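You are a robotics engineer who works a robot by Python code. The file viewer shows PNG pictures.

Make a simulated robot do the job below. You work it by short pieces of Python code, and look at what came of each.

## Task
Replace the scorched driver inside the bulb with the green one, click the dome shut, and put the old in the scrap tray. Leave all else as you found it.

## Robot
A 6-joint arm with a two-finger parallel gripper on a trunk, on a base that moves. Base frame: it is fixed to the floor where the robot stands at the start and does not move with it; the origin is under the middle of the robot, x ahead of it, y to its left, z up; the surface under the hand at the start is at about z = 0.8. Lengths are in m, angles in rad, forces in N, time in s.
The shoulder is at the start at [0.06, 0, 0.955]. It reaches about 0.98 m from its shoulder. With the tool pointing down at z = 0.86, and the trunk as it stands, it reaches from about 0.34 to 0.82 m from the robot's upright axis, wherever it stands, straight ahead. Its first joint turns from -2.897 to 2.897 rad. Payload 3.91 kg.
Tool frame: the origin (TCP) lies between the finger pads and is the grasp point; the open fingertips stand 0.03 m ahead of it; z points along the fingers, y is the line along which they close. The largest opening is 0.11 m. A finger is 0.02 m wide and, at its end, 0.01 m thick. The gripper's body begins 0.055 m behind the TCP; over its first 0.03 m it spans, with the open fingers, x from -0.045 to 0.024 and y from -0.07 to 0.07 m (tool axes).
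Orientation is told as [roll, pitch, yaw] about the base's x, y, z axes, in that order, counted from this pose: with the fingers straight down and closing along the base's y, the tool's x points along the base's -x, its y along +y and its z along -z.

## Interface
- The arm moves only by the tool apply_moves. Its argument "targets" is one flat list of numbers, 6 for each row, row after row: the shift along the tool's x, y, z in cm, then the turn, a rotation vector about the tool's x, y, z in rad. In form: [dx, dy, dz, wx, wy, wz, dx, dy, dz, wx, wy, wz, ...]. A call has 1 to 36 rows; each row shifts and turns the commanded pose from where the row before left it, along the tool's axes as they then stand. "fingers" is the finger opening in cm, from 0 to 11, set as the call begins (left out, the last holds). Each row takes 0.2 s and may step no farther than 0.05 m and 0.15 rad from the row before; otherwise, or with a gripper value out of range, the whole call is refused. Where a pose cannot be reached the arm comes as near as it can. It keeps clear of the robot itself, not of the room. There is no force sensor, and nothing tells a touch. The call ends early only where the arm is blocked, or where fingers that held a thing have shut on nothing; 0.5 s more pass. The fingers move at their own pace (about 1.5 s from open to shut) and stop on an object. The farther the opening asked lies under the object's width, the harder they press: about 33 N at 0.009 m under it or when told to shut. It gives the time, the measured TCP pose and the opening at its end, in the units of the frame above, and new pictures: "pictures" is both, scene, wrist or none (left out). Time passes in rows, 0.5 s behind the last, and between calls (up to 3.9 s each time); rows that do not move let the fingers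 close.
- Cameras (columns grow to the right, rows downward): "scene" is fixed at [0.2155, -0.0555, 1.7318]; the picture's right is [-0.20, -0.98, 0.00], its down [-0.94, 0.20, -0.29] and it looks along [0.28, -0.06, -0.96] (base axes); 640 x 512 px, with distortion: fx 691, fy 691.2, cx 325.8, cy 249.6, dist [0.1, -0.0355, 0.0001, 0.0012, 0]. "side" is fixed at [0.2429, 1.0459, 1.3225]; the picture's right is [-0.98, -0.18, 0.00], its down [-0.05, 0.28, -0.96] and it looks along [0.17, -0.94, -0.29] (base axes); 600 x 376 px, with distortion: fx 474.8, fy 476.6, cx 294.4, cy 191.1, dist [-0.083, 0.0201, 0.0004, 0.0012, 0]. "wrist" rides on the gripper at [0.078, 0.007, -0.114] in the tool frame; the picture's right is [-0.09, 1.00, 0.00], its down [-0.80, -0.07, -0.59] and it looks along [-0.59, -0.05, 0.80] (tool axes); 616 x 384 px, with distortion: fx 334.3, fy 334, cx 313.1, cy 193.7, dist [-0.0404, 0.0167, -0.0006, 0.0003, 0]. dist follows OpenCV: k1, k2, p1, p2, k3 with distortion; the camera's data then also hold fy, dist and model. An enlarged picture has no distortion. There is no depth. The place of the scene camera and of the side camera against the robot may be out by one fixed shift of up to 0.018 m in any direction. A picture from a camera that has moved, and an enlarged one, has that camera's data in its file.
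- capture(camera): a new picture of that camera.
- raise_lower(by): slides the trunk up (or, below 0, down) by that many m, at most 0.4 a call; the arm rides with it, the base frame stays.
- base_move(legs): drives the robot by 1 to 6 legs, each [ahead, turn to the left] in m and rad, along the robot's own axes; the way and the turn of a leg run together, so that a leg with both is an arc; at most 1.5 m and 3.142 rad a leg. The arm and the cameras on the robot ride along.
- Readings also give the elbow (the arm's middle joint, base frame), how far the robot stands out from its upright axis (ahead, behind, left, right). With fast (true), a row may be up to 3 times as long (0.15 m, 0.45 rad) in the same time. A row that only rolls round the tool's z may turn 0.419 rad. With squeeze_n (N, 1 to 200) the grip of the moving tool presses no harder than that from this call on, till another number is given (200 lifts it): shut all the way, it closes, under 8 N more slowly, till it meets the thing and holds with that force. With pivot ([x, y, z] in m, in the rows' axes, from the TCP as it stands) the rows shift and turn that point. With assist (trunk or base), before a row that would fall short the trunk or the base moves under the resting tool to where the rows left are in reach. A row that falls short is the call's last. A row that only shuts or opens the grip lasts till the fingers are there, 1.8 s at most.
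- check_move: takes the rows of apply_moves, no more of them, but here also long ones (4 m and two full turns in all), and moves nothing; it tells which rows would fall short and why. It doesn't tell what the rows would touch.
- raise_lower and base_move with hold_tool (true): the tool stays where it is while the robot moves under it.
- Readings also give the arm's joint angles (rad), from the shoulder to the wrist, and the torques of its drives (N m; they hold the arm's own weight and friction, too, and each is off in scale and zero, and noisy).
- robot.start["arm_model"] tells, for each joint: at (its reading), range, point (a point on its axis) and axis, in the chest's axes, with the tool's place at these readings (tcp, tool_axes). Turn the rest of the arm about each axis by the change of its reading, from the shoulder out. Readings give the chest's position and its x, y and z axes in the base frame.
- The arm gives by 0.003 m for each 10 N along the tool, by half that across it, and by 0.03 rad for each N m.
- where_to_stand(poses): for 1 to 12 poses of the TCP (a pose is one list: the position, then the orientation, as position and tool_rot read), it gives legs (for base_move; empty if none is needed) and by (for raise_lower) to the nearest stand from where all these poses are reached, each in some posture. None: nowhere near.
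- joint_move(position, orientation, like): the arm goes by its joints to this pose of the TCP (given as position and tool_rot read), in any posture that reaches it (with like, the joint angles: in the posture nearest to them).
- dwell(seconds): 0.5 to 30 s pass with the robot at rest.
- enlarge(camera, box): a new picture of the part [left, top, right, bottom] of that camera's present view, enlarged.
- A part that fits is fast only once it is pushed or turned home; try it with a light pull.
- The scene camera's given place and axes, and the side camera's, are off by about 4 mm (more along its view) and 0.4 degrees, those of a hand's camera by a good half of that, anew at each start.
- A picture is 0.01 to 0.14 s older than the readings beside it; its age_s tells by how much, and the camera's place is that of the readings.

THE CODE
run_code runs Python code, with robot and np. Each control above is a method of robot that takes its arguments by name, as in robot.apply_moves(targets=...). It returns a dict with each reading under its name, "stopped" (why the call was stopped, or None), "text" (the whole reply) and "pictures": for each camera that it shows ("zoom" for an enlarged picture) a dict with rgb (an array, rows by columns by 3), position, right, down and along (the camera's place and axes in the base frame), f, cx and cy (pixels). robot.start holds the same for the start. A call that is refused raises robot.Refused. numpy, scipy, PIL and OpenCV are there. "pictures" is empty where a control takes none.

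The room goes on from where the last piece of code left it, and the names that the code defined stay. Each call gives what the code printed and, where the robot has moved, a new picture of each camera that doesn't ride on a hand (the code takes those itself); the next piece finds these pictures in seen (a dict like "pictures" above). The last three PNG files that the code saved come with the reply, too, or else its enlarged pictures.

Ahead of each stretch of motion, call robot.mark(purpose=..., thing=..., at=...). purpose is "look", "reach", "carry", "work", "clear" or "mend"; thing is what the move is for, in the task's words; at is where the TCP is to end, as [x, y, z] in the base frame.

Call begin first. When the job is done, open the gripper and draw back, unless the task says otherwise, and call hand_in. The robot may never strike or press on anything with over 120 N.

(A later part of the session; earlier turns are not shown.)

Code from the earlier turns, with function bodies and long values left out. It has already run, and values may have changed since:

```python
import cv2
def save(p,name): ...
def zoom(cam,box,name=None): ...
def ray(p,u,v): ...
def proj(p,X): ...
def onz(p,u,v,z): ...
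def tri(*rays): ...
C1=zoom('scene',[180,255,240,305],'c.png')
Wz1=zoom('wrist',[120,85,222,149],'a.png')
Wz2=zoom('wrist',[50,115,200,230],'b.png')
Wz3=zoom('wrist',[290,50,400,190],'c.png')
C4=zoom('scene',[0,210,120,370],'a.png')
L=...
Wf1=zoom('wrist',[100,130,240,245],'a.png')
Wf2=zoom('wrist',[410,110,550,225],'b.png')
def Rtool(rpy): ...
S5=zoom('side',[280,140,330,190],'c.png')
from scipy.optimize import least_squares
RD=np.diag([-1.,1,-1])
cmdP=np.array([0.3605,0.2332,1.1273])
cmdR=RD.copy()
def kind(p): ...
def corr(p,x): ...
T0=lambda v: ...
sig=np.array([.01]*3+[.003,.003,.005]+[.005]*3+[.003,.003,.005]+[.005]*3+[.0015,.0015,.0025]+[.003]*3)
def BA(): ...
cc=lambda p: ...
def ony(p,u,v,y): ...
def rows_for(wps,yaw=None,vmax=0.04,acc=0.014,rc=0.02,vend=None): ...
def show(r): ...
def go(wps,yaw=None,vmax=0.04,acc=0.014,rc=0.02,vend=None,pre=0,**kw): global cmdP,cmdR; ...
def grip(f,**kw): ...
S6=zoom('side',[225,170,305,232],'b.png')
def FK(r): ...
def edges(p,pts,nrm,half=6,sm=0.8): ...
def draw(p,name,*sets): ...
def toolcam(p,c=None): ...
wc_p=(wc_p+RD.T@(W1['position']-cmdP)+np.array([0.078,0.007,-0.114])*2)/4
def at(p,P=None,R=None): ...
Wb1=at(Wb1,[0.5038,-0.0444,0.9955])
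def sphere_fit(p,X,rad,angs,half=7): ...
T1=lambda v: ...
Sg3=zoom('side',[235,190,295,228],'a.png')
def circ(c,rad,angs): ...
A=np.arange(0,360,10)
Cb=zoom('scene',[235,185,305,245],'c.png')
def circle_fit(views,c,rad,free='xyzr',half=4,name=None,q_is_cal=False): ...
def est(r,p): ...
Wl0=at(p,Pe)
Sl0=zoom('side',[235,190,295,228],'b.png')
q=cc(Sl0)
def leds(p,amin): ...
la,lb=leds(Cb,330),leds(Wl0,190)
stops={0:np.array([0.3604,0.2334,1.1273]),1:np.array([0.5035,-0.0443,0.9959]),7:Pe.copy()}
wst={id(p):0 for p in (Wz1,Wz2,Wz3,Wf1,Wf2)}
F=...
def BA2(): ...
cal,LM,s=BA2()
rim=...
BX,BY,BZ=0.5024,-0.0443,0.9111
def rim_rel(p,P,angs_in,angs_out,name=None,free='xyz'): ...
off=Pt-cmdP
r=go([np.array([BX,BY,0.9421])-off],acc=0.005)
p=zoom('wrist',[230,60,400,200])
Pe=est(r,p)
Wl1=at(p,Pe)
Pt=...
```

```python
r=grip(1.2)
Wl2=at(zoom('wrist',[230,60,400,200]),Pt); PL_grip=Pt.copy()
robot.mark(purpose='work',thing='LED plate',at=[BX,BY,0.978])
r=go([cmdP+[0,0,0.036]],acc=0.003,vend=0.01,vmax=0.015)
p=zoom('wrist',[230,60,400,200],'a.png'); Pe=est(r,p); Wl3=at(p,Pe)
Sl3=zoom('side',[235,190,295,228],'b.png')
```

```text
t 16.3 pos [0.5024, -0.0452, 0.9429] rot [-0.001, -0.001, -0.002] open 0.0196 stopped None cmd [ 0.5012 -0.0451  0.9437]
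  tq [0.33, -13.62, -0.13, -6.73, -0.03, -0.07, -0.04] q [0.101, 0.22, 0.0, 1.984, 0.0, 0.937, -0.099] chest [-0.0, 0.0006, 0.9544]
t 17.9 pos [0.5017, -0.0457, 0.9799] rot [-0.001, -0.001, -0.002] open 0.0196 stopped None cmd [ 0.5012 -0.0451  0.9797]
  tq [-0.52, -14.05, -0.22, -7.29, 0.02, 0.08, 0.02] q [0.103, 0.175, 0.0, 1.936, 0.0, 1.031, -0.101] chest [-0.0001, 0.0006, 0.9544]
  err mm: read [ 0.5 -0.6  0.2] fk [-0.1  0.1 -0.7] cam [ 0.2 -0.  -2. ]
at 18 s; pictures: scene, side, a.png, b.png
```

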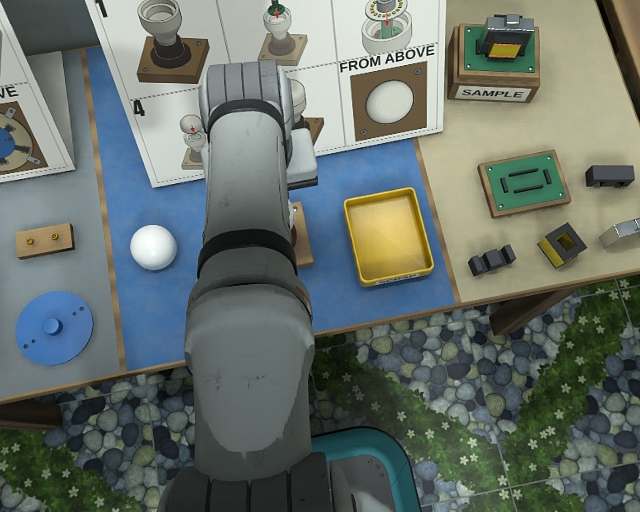

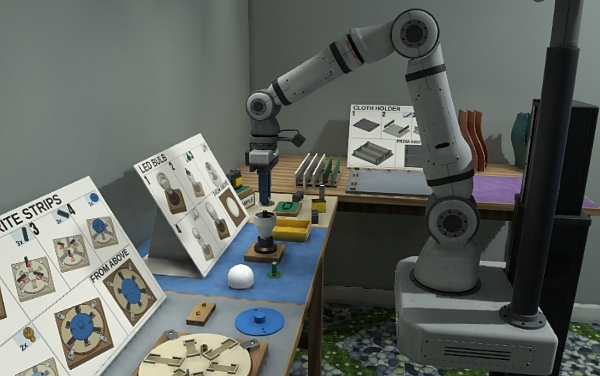

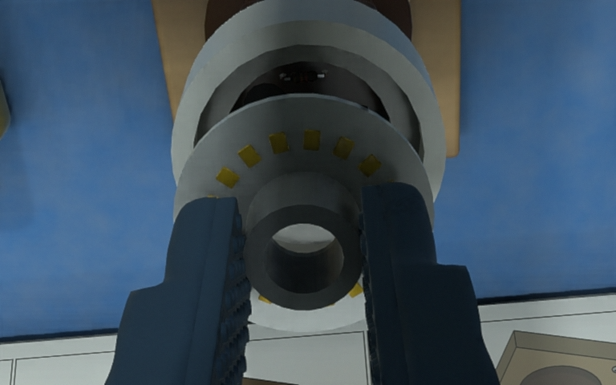

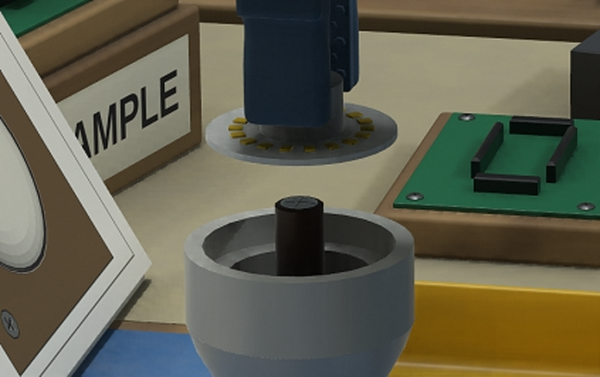

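```python
pl,E=circle_fit([(Wl3,np.arange(125,236,5)),(Sl3,np.r_[np.arange(200,240,5),np.arange(330,350,5)])],Pe+[0,0,-.0384],.024,name='plate top',half=6); print(pl[:3]-Pe)
LP=np.array([0.447,0.124,0.840])
robot.mark(purpose='carry',thing='LED plate',at=LP.tolist())
r=go([[LP[0],LP[1],0.975],LP],rc=0.07,vend=0.006)
p=zoom('wrist',[230,60,400,200],'a.png'); Pe=est(r,p); Wl4=at(p,Pe); PL_set=Pe.copy()
def sidez(X,name=None,w=30,h=19):
    uv=proj(cc(seen['side']),X); return zoom('side',[int(uv[0]-w),int(uv[1]-h),int(uv[0]+w),int(uv[1]+h)],name)
Sl4=sidez(LP-[0,0,.025],'b.png')
Cb2=zoom('scene',[235,185,305,245],'c.png')
```

```text
plate top [501.67 -45.39 940.88  24.47] rms 0.77
[ 0.0003 -0.0001 -0.038 ]
t 20.8 pos [0.4485, 0.1237, 0.8379] rot [-0.001, -0.001, -0.002] open 0.0196 stopped None cmd [0.447 0.124 0.84 ]
  tq [0.16, -14.35, -0.38, -5.15, -0.14, -0.05, 0.03] q [-0.309, 0.319, 0.0, 2.203, 0.0, 0.621, 0.309] chest [-0.0, 0.0007, 0.9544]
  err mm: read [ 1.5 -0.3 -2.1] fk [ 0.4  0.3 -1.8] cam [ 0.9  0.1 -3.3]
at 21 s; pictures: scene, side, a.png, b.png, c.png
```

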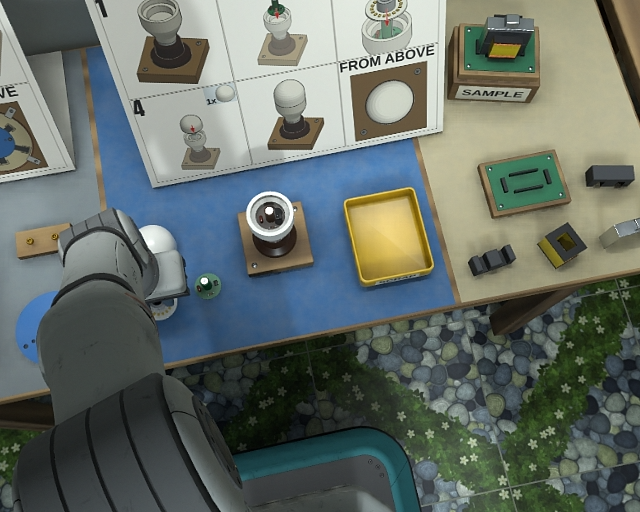

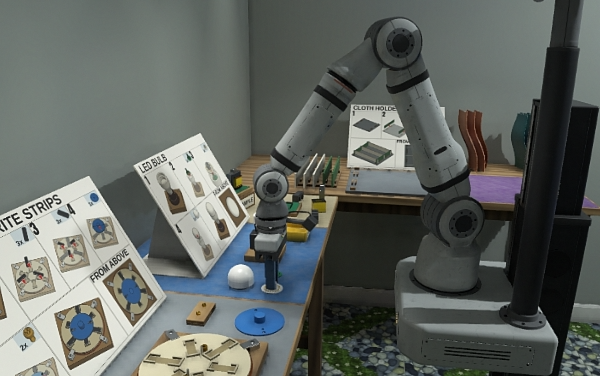

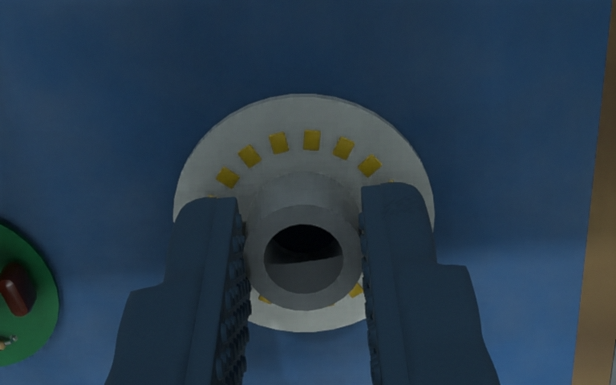

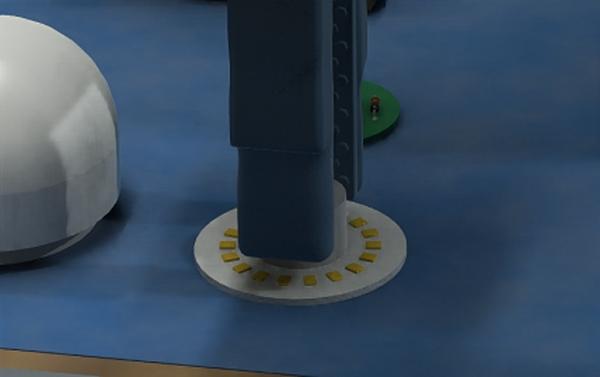

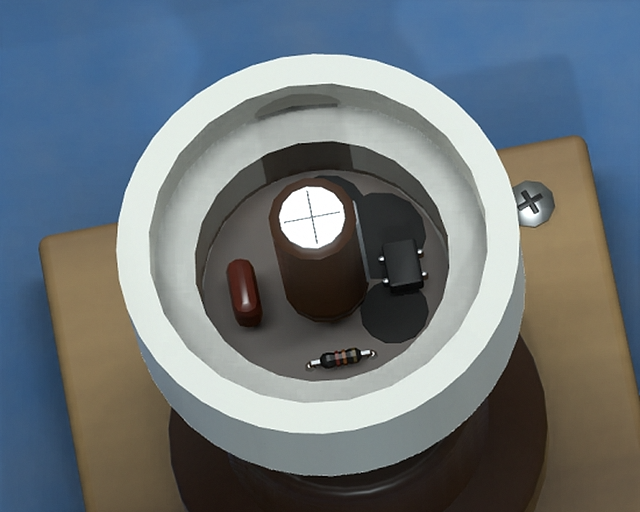

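```python
pk,E=circle_fit([(Cb2,A)],[BX,BY,.9025],.0185,free='zr',name='pocket edge',half=5)
od,E=circle_fit([(Cb2,np.r_[np.arange(30,85,5),np.arange(-80,-30,5)])],[BX,BY,.893],.018,free='z',name='old disc',half=3)
oc,E=circle_fit([(Cb2,np.arange(-100,100,8))],[BX,BY,.922],.0062,free='xyr',name='old cap',half=3)
def ang(p,a,b,z):
    d=onz(cc(p),*a,z)-onz(cc(p),*b,z); return np.degrees(np.arctan2(d[1],d[0]))
print('yaw old',ang(Cb2,(284,221),(341,210),.922),'green',ang(C1,(231,275),(291,253),.830))
robot.mark(purpose='clear',thing='LED plate',at=[LP[0],LP[1],0.87])
r=go([[LP[0],LP[1],0.872]],pre=1,fingers=3.2,vend=0.025)
robot.mark(purpose='reach',thing='scorched driver',at=[BX,BY,0.942])
r=go([[LP[0]+.005,LP[1]-.02,0.975],[BX-.001,BY,0.975],[BX-.001,BY-.0005,0.959]],rc=0.07,vend=0.007,fingers=2.6)
p=zoom('wrist',[230,60,400,200]); Pe=est(r,p); Wo0=at(p,Pe)
Pt=rim_rel(Wo0,Pe,np.r_[np.arange(100,265,5),np.arange(-30,31,5)],np.r_[np.arange(100,265,5),np.arange(-25,26,5)],'a.png')
Cp=zoom('scene',[125,270,205,330],'b.png')
```

```text
pocket edge [502.4  -44.3  902.88  18.48] rms 0.41
old disc [502.4 -44.3 892.9  18. ] rms 1.03
old cap [502.   -44.26 922.     6.17] rms 0.77
yaw old 89.9357318162825 green 99.33941063460648
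t 22.2 pos [0.4471, 0.1224, 0.8726] rot [-0.001, -0.001, -0.002] open 0.0319 stopped None cmd [0.447 0.124 0.872]
  tq [-0.14, -13.88, -0.33, -5.63, -0.03, 0.11, 0.0] q [-0.307, 0.25, 0.0, 2.176, 0.0, 0.714, 0.307] chest [-0.0, 0.0006, 0.9544]
t 24.7 pos [0.4995, -0.0464, 0.9597] rot [-0.001, -0.001, -0.002] open 0.0259 stopped None cmd [ 0.5014 -0.0448  0.959 ]
  tq [-0.42, -13.84, -0.08, -7.07, -0.11, -0.07, 0.04] q [0.106, 0.194, 0.0, 1.97, 0.0, 0.977, -0.106] chest [-0.0, 0.0006, 0.9544]
  err mm: read [-1.9 -1.6  0.7] fk [-1.6 -1.5  0.2] cam [-2.7 -1.8 -0.6]
rim in [502.16 -44.26 911.    24.35] rms 0.44
rim out [502.04 -44.25 911.33  29.02] rms 0.45
TCP by rim [499.63 -46.45 959.05]
at 25 s; pictures: scene, side, a.png, b.png
```

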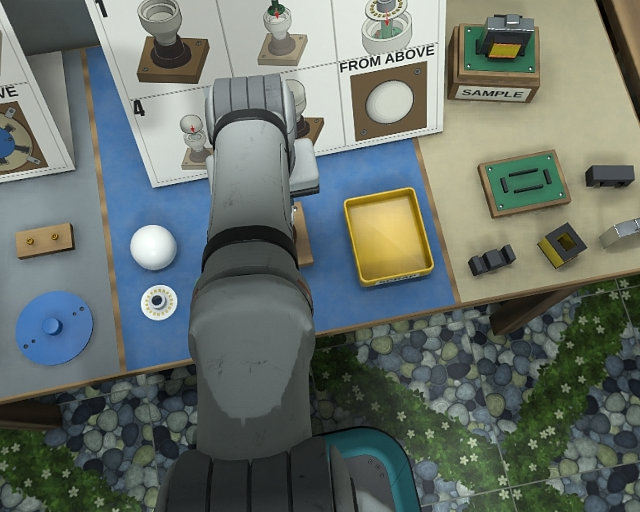

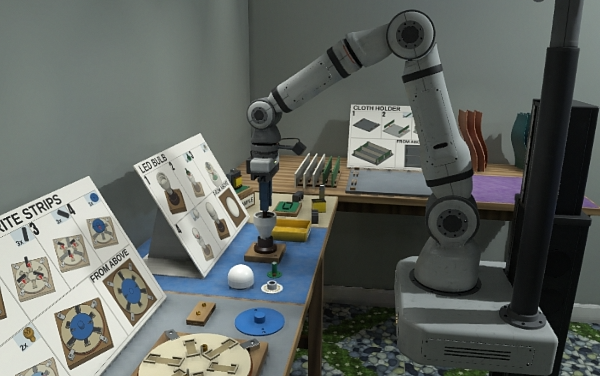

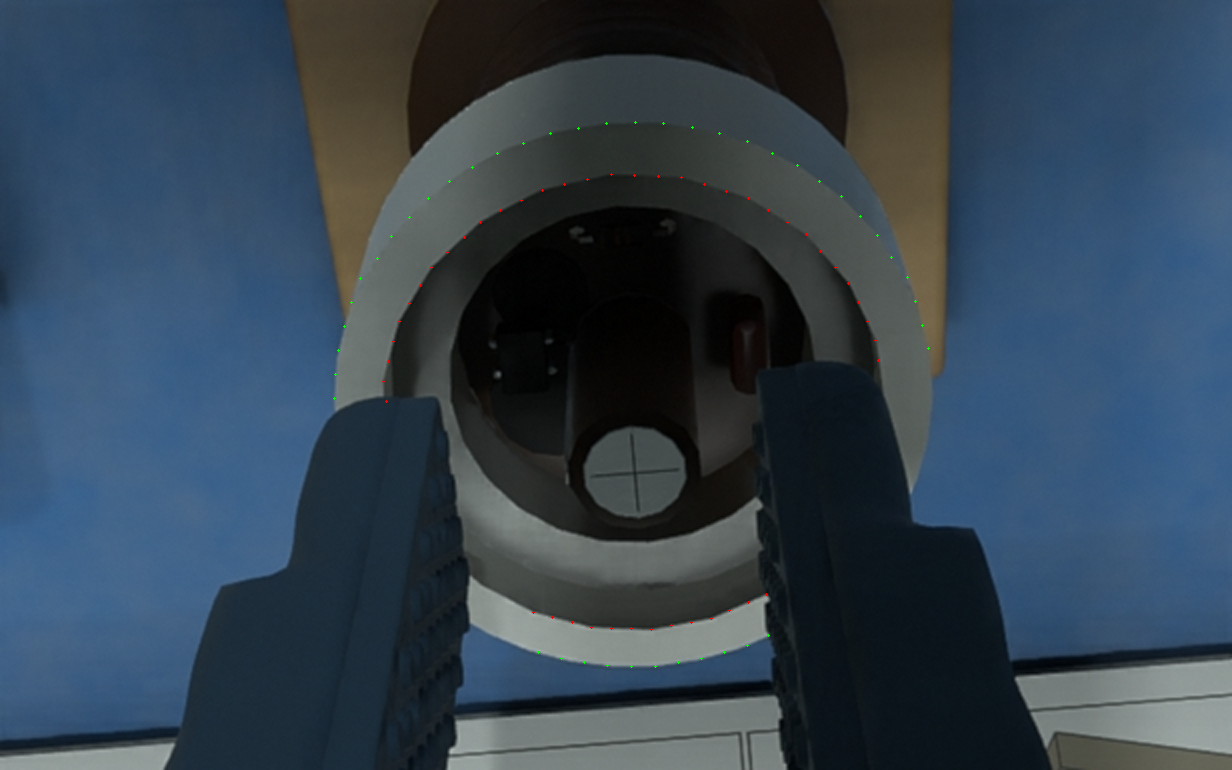

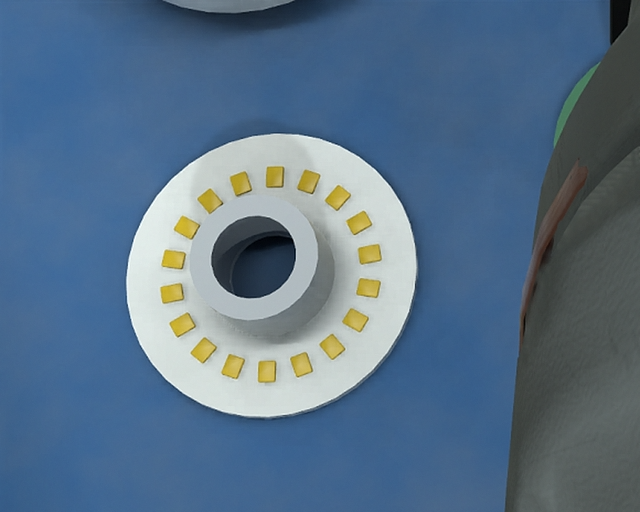

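```python
off=Pt-cmdP
r=go([np.array([BX,BY,0.9424])-off],acc=0.005)
p=zoom('wrist',[230,60,400,200]); Pe=est(r,p); Wo1=at(p,Pe)
Pt=rim_rel(Wo1,Pe,np.r_[np.arange(120,240,5),np.arange(-25,26,5)],np.r_[np.arange(120,240,5),np.arange(-20,21,5)])
PO_grip=Pt.copy()
if np.linalg.norm(Pt[:2]-[BX,BY])<0.0015 and 0.9411<Pt[2]<0.945:
    r=grip(0.0)
    Wo2=at(zoom('wrist',[230,60,400,200],'c.png'),Pt)
    robot.mark(purpose='work',thing='scorched driver',at=[BX,BY,0.982])
    r=go([cmdP+[0,0,0.04]],acc=0.003,vend=0.012,vmax=0.015)
    p=zoom('wrist',[230,60,400,200],'a.png'); Pe=est(r,p); Wo3=at(p,Pe)
    So3=zoom('side',[235,190,295,228],'b.png')
```

```text
t 25.9 pos [0.5037, -0.0425, 0.9419] rot [-0.001, -0.001, -0.002] open 0.0258 stopped None cmd [ 0.5042 -0.0427  0.9424]
  tq [0.42, -14.2, -0.41, -5.87, 0.06, 0.07, -0.04] q [0.096, 0.223, 0.0, 1.983, 0.0, 0.934, -0.096] chest [-0.0001, 0.0006, 0.9545]
  err mm: read [-0.5  0.2 -0.5] fk [-0.4  0.5 -0. ] cam [-1.2  0.6  0.2]
rim in [502.13 -44.26 911.13  24.35] rms 0.41
rim out [501.96 -44.29 911.59  29.02] rms 0.3
TCP by rim [503.82 -42.28 942.  ]
at 26 s; pictures: scene, side, 077_zoom.png
```

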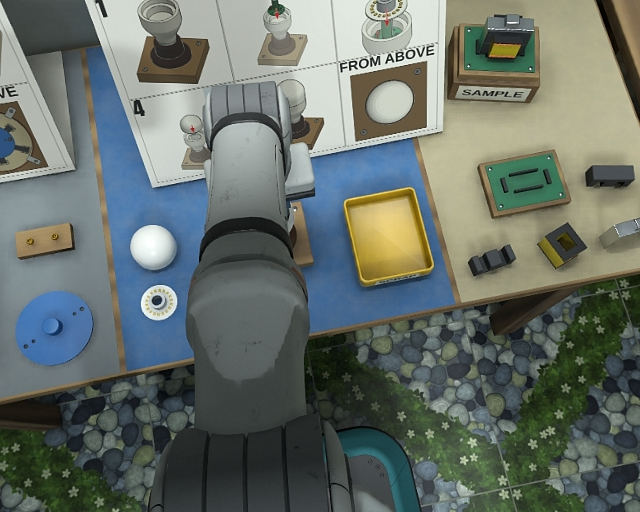

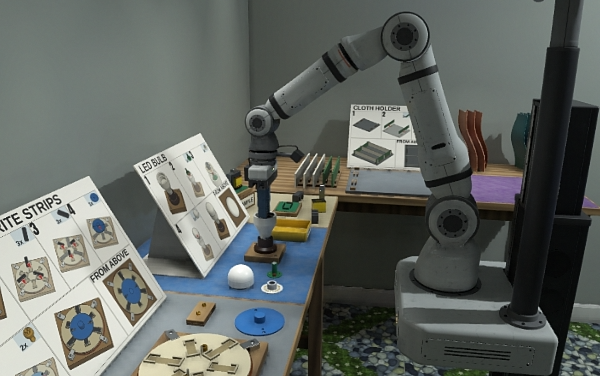

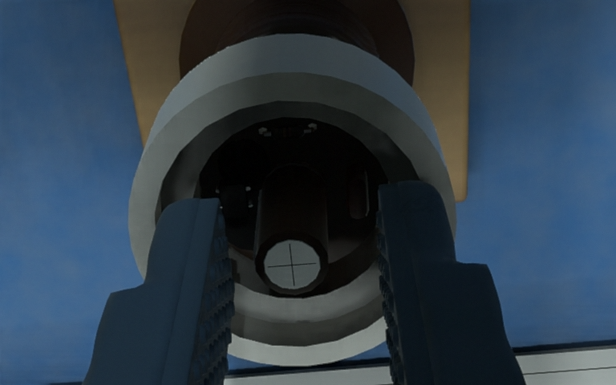

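```python
off=Pt-cmdP
r=go([np.array([BX,BY,0.9424])-off],acc=0.006,fingers=2.0)
p=zoom('wrist',[230,60,400,200]); Pe=est(r,p); Wo1=at(p,Pe)
Pt=rim_rel(Wo1,Pe,np.r_[np.arange(120,240,5),np.arange(-20,21,5)],np.r_[np.arange(120,240,5),np.arange(-15,16,5)]); print(Pt-cmdP)
PO_grip=Pt.copy()
if np.linalg.norm(Pt[:2]-[BX,BY])<0.0018 and 0.9405<Pt[2]<0.945:
    r=grip(0.0)
    Wo2=at(zoom('wrist',[230,60,400,200],'c.png'),Pt)
    robot.mark(purpose='work',thing='scorched driver',at=[BX,BY,0.982])
    r=go([cmdP+[0,0,0.04]],acc=0.003,vend=0.012,vmax=0.015)
    p=zoom('wrist',[230,60,400,200],'a.png'); Pe=est(r,p); Wo3=at(p,Pe)
    So3=zoom('side',[235,190,295,228],'b.png')
```

```text
t 26.5 pos [0.5039, -0.045, 0.9412] rot [-0.001, -0.001, -0.002] open 0.0197 stopped None cmd [ 0.5028 -0.0447  0.9428]
  tq [-0.14, -14.09, -0.17, -7.19, -0.11, 0.08, 0.02] q [0.101, 0.222, 0.0, 1.986, 0.0, 0.934, -0.099] chest [0.0001, 0.0007, 0.9544]
  err mm: read [ 1.1 -0.3 -1.6] fk [-0.2  0.5 -1.2] cam [-0.4  0.  -0.9]
rim in [502.91 -44.85 910.81  24.35] rms 0.42
rim out [502.77 -44.87 911.2   29.02] rms 0.38
TCP by rim [502.49 -44.06 941.65]
[-0.0003  0.0006 -0.0011]
t 27.3 pos [0.5036, -0.0442, 0.9426] rot [-0.001, -0.001, -0.002] open 0.011 stopped None cmd [ 0.5028 -0.0447  0.9428]
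  tq [0.14, -13.67, -0.26, -7.16, -0.01, 0.01, 0.0] q [0.101, 0.222, 0.0, 1.984, 0.0, 0.935, -0.099] chest [-0.0, 0.0006, 0.9544]
t 29.0 pos [0.5014, -0.0421, 0.9844] rot [-0.001, -0.003, -0.002] open 0.011 stopped None cmd [ 0.5028 -0.0447  0.9828]
  tq [0.42, -13.06, -0.31, -6.74, 0.01, -0.01, 0.01] q [0.096, 0.171, 0.0, 1.927, 0.0, 1.042, -0.094] chest [-0.0001, 0.0007, 0.9544]
  err mm: read [-1.4  2.6  1.6] fk [-0.5  2.7  1.1] cam [-1.9  3.4  1.2]
at 29 s; pictures: scene, side, c.png, a.png, b.png
```

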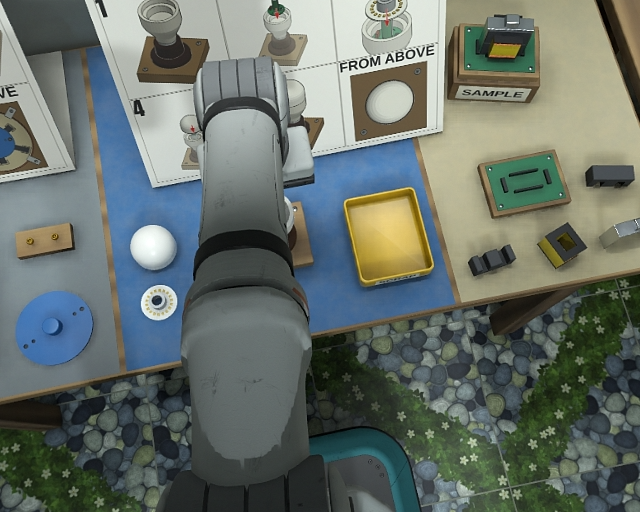

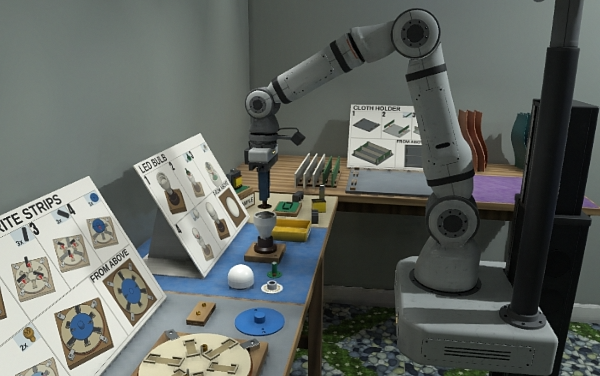

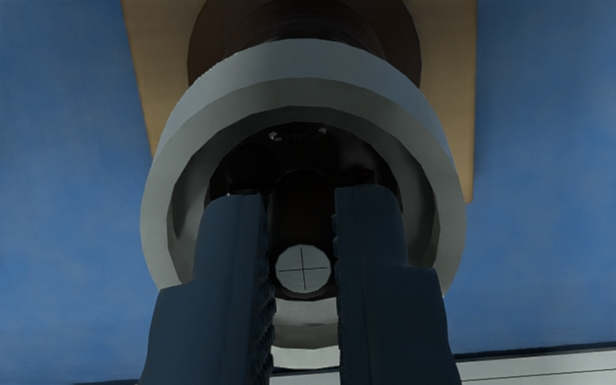

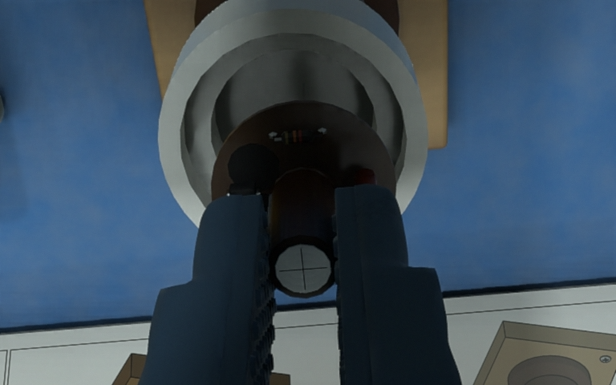

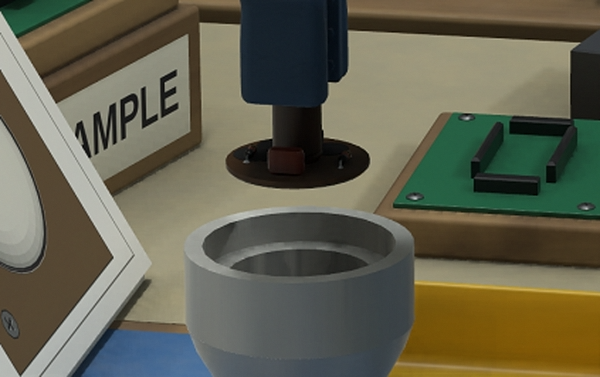

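```python
TP=np.array([0.474,-0.188,0.8525])
robot.mark(purpose='carry',thing='scorched driver',at=TP.tolist())
r=go([[TP[0],TP[1],0.98],TP],rc=0.07,vend=0.006)
p=zoom('wrist',[180,0,450,210],'a.png'); Pe=est(r,p); Wt=at(p,Pe)
Cb3=zoom('scene',[235,185,305,245],'b.png')
C1b=zoom('scene',[180,255,240,305],'c.png')
```

```text
t 31.4 pos [0.4729, -0.1897, 0.8542] rot [-0.003, -0.003, -0.002] open 0.011 stopped None cmd [ 0.474  -0.188   0.8525]
  tq [-0.83, -13.1, -0.45, -3.69, 0.21, -0.02, -0.02] q [0.428, 0.375, 0.0, 2.047, -0.002, 0.716, -0.426] chest [-0.0005, 0.0006, 0.9546]
  err mm: read [-1.1 -1.7  1.7] fk [-0.9 -0.4  2.5] cam [-1.2  0.3  0.6]
at 31 s; pictures: scene, side, a.png, b.png, c.png
```

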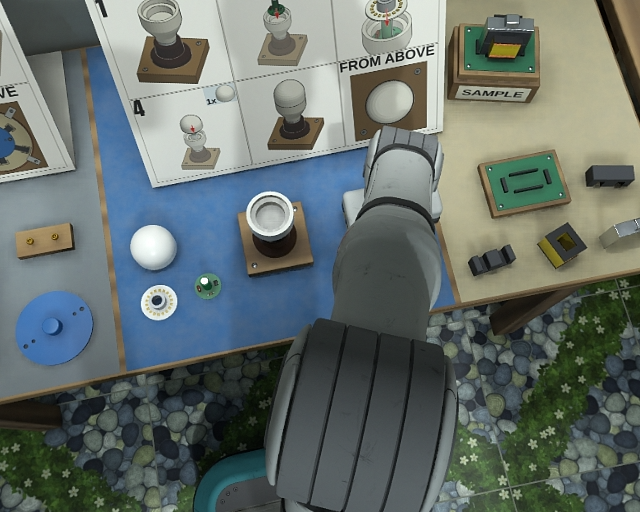

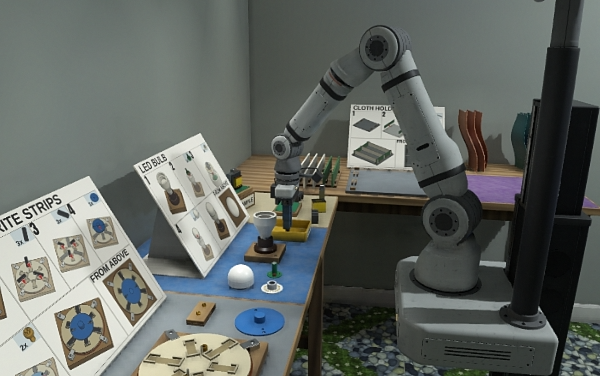

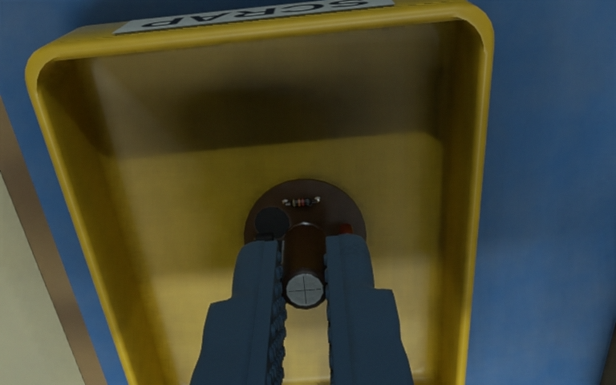

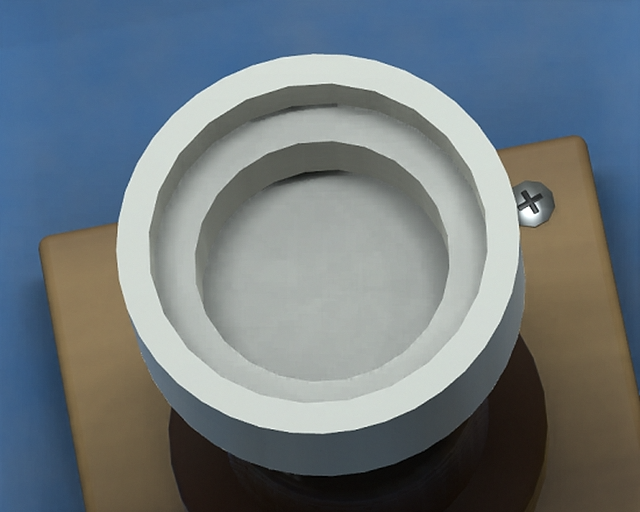

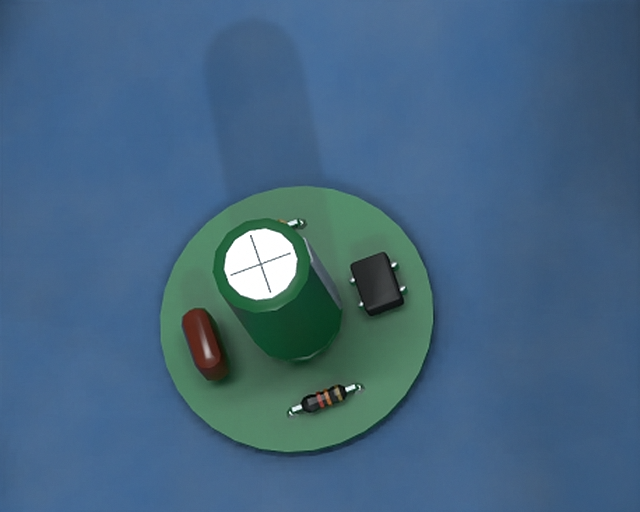

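```python
gc,E=circle_fit([(C1b,A)],LM['cap'],.0062,free='xyr',name='green cap')
G=np.array([0.4568,0.0575,0.8502]); GY=np.radians(9.4)
robot.mark(purpose='clear',thing='scorched driver',at=[TP[0],TP[1],0.89])
r=go([[TP[0],TP[1],0.89]],pre=1,fingers=2.8,vend=0.025)
robot.mark(purpose='reach',thing='green driver',at=G.tolist())
r=go([[TP[0]-.002,TP[1]+.03,0.968],[G[0],G[1],0.968],G+[0,0,.006]],yaw=GY,rc=0.06,vend=0.007)
p=zoom('wrist',[230,60,400,200]); Pe=est(r,p); Wn0=at(p,Pe)
x1,E1=circle_fit([(Wn0,np.arange(125,255,5))],[G[0],G[1],.801],.018,free='xy',name='disc',half=14)
x2,E2=circle_fit([(Wn0,A)],[x1[0],x1[1],.8302],.0046,free='xyr',name='cap silver',half=7)
draw(Wn0,'a.png',E1[0],E2[0])
Sn0=sidez(G-[0,0,.03],'b.png')
```

```text
green cap [456.74  57.48 830.17   6.2 ] rms 0.52
t 32.9 pos [0.4736, -0.1862, 0.8909] rot [-0.003, -0.001, 0.0] open 0.0283 stopped None cmd [ 0.474 -0.188  0.89 ]
  tq [-0.12, -15.34, 0.07, -6.67, -0.02, 0.1, 0.02] q [0.424, 0.311, 0.0, 2.021, -0.002, 0.806, -0.421] chest [0.0001, 0.0006, 0.9544]
t 36.2 pos [0.4542, 0.0571, 0.858] rot [-0.002, -0.002, 0.163] open 0.0283 stopped None cmd [0.4568 0.0575 0.8562]
  tq [0.09, -14.31, -0.58, -5.08, -0.06, -0.02, 0.03] q [-0.147, 0.264, 0.0, 2.213, -0.002, 0.665, -0.014] chest [-0.0, 0.0007, 0.9544]
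  err mm: read [-2.6 -0.4  1.8] fk [-2.3  1.3  1.7] cam [-2.6  0.7  0.7]
disc [456.43  56.82 801.    18.  ] rms 0.56
cap silver [456.63  56.56 830.2    4.71] rms 0.2
at 36 s; pictures: scene, side, a.png, b.png
```

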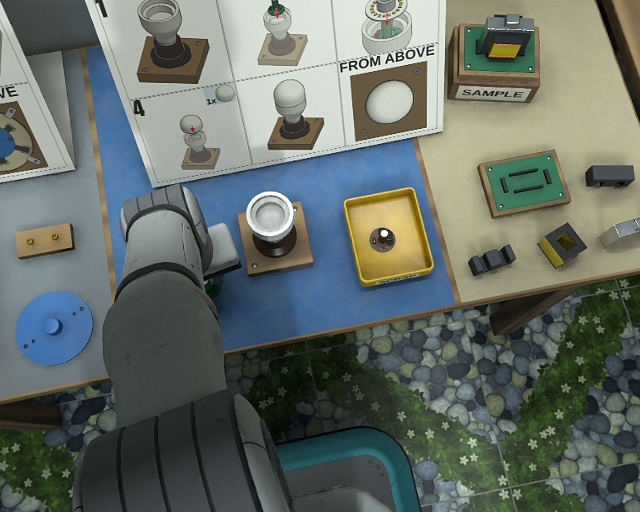

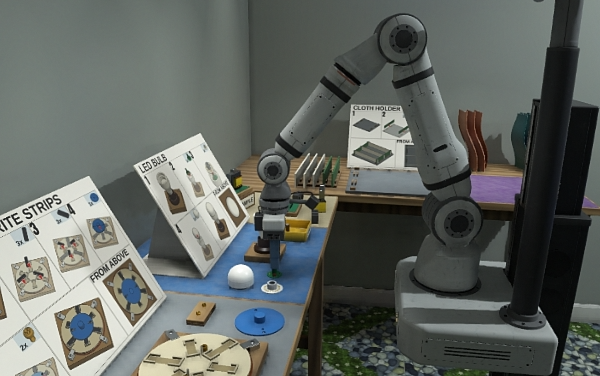

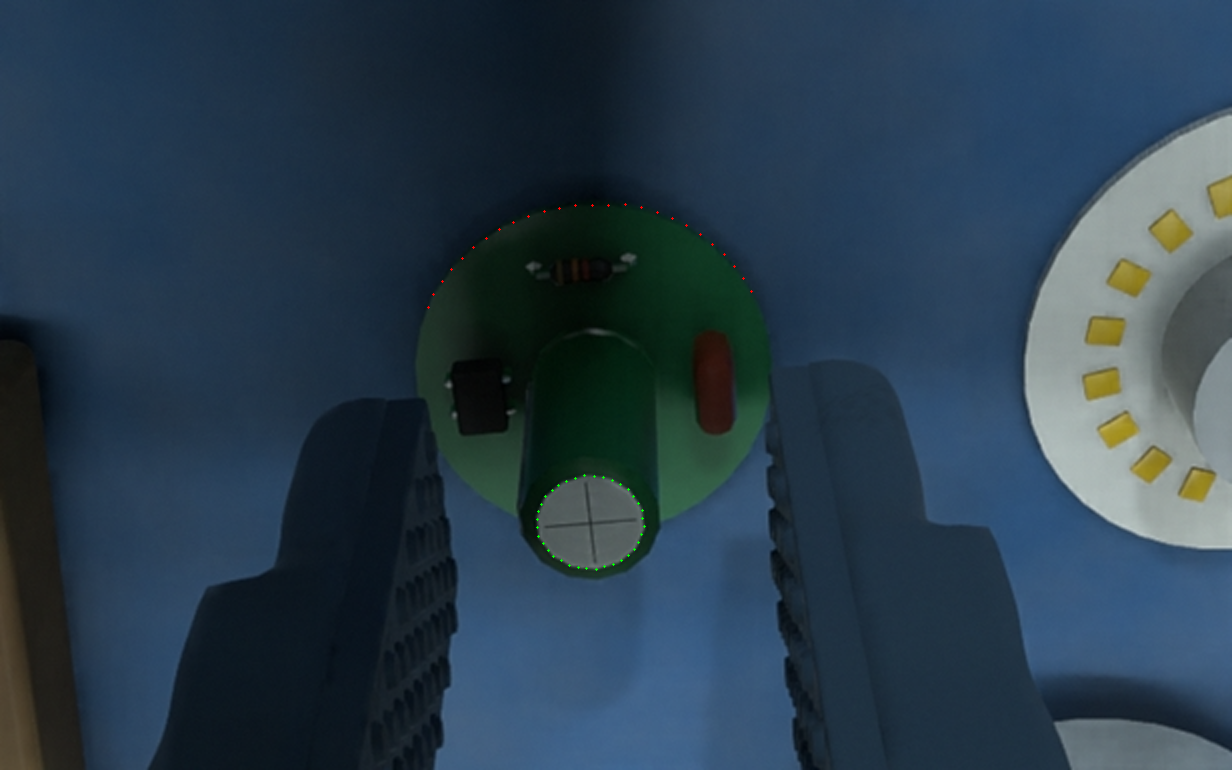

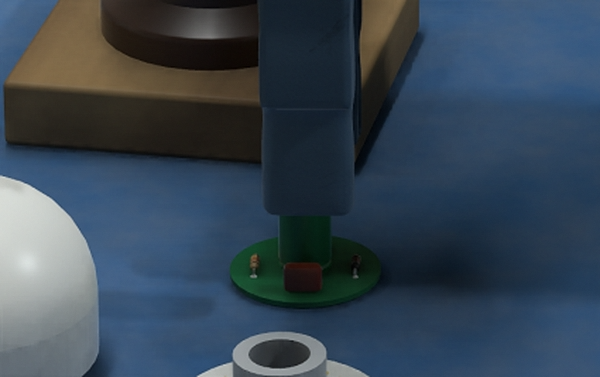

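```python
d=np.array([x2[0],x2[1],0.8506])-Pe; print(d)
r=go([cmdP+d],acc=0.006,fingers=2.2)
p=zoom('wrist',[230,60,400,200]); Pe=est(r,p); Wn1=at(p,Pe)
x2,E2=circle_fit([(Wn1,A)],[G[0],G[1]-.0005,.8302],.0047,free='xy',name='cap silver',half=7); print(x2[:3]-Pe)
draw(Wn1,'a.png',E2[0])
if np.linalg.norm((x2[:3]-Pe)[:2])<0.002:
    r=grip(0.0)
    Wn2=at(zoom('wrist',[230,60,400,200],'b.png'),Pe)
    Sn2=sidez(G-[0,0,.03],'c.png')
```

```text
[ 0.0023 -0.0015 -0.007 ]
t 37.1 pos [0.4572, 0.0579, 0.8504] rot [-0.002, -0.002, 0.163] open 0.0218 stopped None cmd [0.4591 0.056  0.8492]
  tq [0.15, -14.04, -0.18, -5.39, 0.0, 0.01, -0.04] q [-0.141, 0.286, 0.0, 2.208, -0.003, 0.648, -0.019] chest [0.0001, 0.0006, 0.9544]
  err mm: read [-1.9  1.9  1.2] fk [-0.6  0.7  1. ] cam [-0.2  2.2  0.6]
cap silver [457.03  57.75 830.2    4.7 ] rms 0.21
[-0.0012  0.0001 -0.0199]
t 37.8 pos [0.4573, 0.058, 0.8502] rot [-0.002, -0.002, 0.163] open 0.0108 stopped None cmd [0.4591 0.056  0.8492]
  tq [0.17, -13.93, -0.69, -5.12, -0.1, -0.01, -0.03] q [-0.141, 0.288, 0.0, 2.208, -0.003, 0.646, -0.019] chest [-0.0, 0.0006, 0.9544]
at 38 s; pictures: scene, side, a.png, b.png, c.png
```

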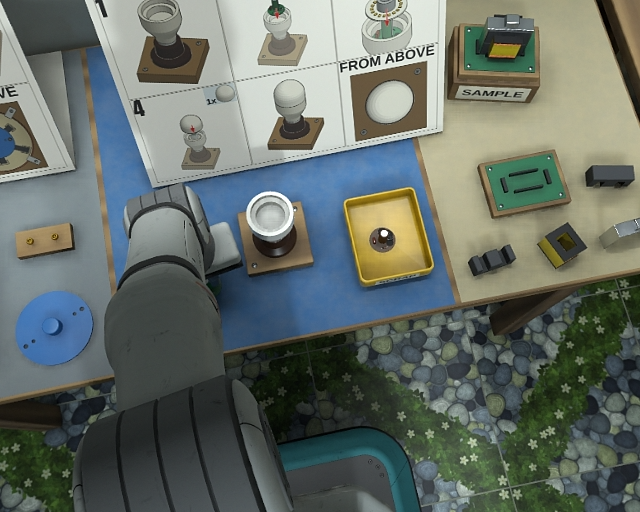

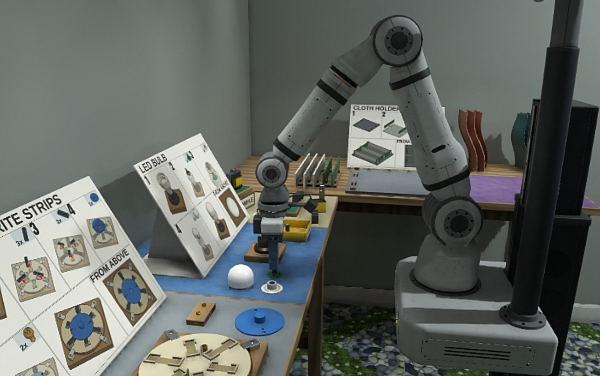

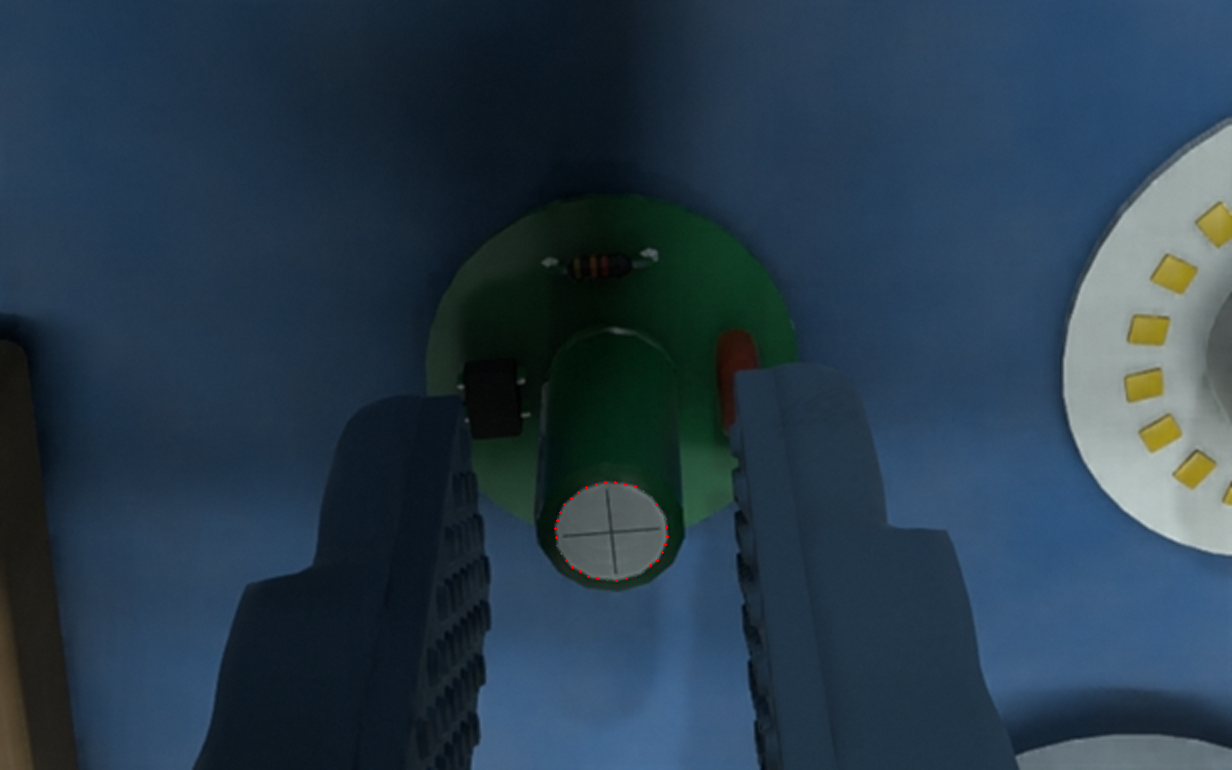

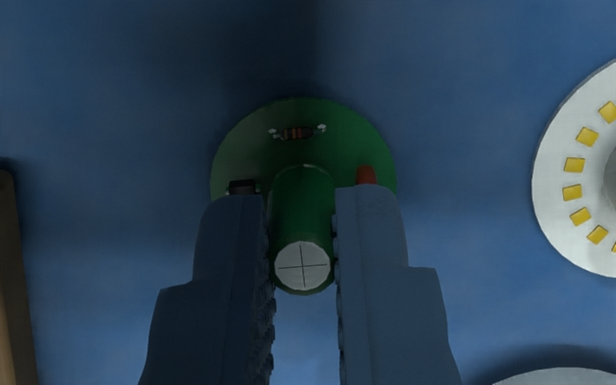

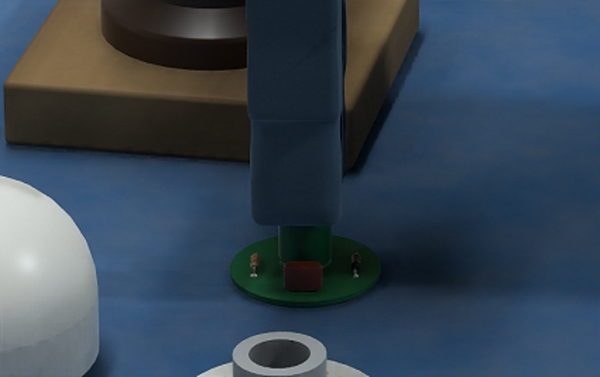

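```python
robot.mark(purpose='carry',thing='green driver',at=[BX,BY,0.9418])
r=go([[cmdP[0],cmdP[1],0.984],[BX+.0005,BY,0.984],[BX+.0005,BY,0.958]],yaw=0.0,rc=0.05,vend=0.006)
p=zoom('wrist',[230,60,400,200]); Pe=est(r,p); Wn3=at(p,Pe)
AI=np.r_[np.arange(100,265,5),np.arange(-8,9,2)]; AO=np.r_[np.arange(85,280,5),np.arange(-8,9,2)]
Pt=rim_rel(Wn3,Pe,AI,AO,'a.png')
Sn3=zoom('side',[235,190,295,228],'b.png')
def cap_in_hand(p,z=-.0199):
    q=at(p,[0,0,0],RD); x,E=circle_fit([(q,A)],[0,0,z],.0047,free='xy',name='cap in hand',half=7); return x[:3]
cap_in_hand(Wo2);cap_in_hand(Wo3);cap_in_hand(Wn2);cap_in_hand(Wn3)
Pref=rim_rel(Wo2,PO_grip,AI,AO)
```

```text
t 40.5 pos [0.5026, -0.0453, 0.9566] rot [0.0, -0.003, 0.005] open 0.0108 stopped None cmd [ 0.5029 -0.0443  0.958 ]
  tq [0.74, -13.73, -0.11, -6.97, 0.07, -0.1, -0.04] q [0.101, 0.202, 0.0, 1.969, 0.002, 0.967, -0.108] chest [-0.0, 0.0006, 0.9544]
  err mm: read [-0.3 -1.  -1.4] fk [-0.4  0.3 -2. ] cam [ 0.2  0.1 -2.3]
rim in [502.27 -44.7  910.92  24.35] rms 0.38
rim out [502.09 -44.67 911.4   29.02] rms 0.46
TCP by rim [502.95 -44.12 956.04]
cap in hand [ -0.61  -0.16 -19.9    4.7 ] rms 0.18
cap in hand [ -0.62  -0.16 -19.9    4.7 ] rms 0.17
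cap in hand [ -1.2   -0.22 -19.9    4.7 ] rms 0.22
cap in hand [ -1.17  -0.21 -19.9    4.7 ] rms 0.18
rim in [502.31 -44.28 910.07  24.35] rms 0.41
rim out [502.12 -44.26 910.55  29.02] rms 0.41
TCP by rim [502.67 -44.09 942.44]
at 41 s; pictures: scene, side, a.png, b.png
```

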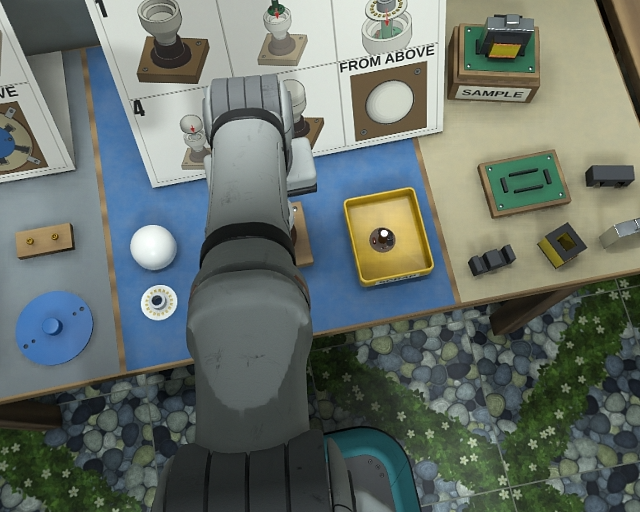

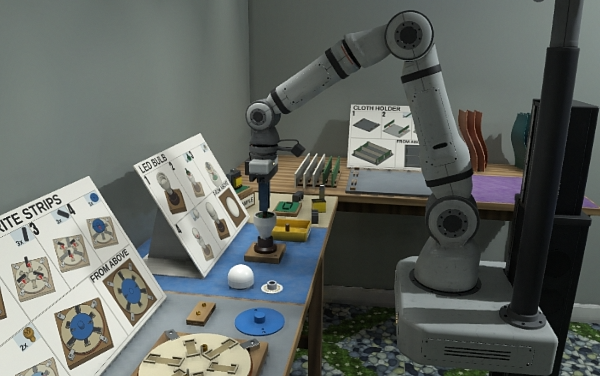

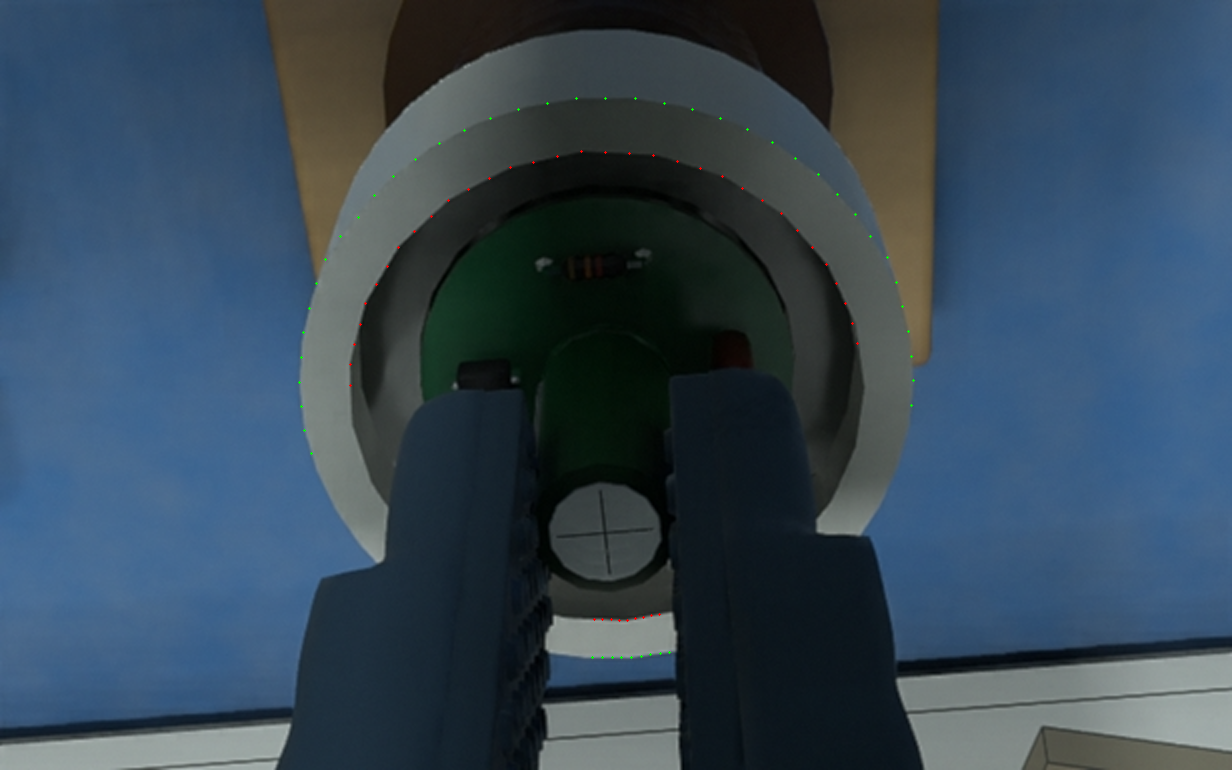

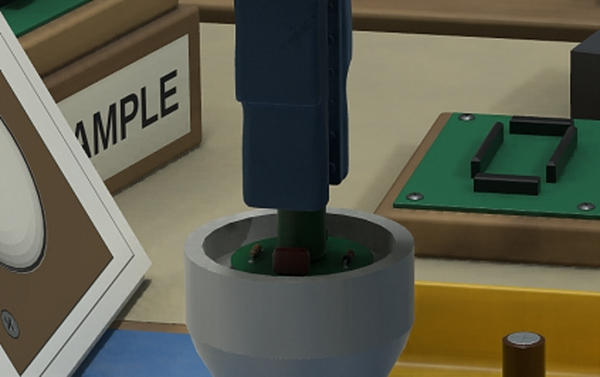

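```python
r=go([cmdP+[0.0004,0.00005,-0.005]],acc=0.003)
p=zoom('wrist',[230,60,400,200]); Pe=est(r,p); Wn4=at(p,Pe)
Pt=rim_rel(Wn4,Pe,AI,AO,'a.png'); print(Pt-cmdP); cap_in_hand(Wn4)
Sn4=zoom('side',[235,190,295,228],'b.png')
```

```text
t 41.3 pos [0.502, -0.0451, 0.9534] rot [0.0, -0.005, 0.005] open 0.0108 stopped None cmd [ 0.5033 -0.0442  0.953 ]
  tq [0.27, -13.26, -0.25, -5.06, 0.09, 0.3, -0.04] q [0.101, 0.206, 0.0, 1.972, 0.002, 0.958, -0.108] chest [0.0001, 0.0006, 0.9545]
  err mm: read [-1.3 -0.9  0.4] fk [-0.   0.2  0.3] cam [-0.7  0.5 -1. ]
rim in [502.25 -44.53 910.41  24.35] rms 0.37
rim out [502.08 -44.51 910.86  29.02] rms 0.47
TCP by rim [502.86 -44.08 953.37]
[-0.0004  0.0002  0.0004]
cap in hand [ -1.17  -0.21 -19.9    4.7 ] rms 0.19
at 41 s; pictures: scene, side, a.png, b.png
```

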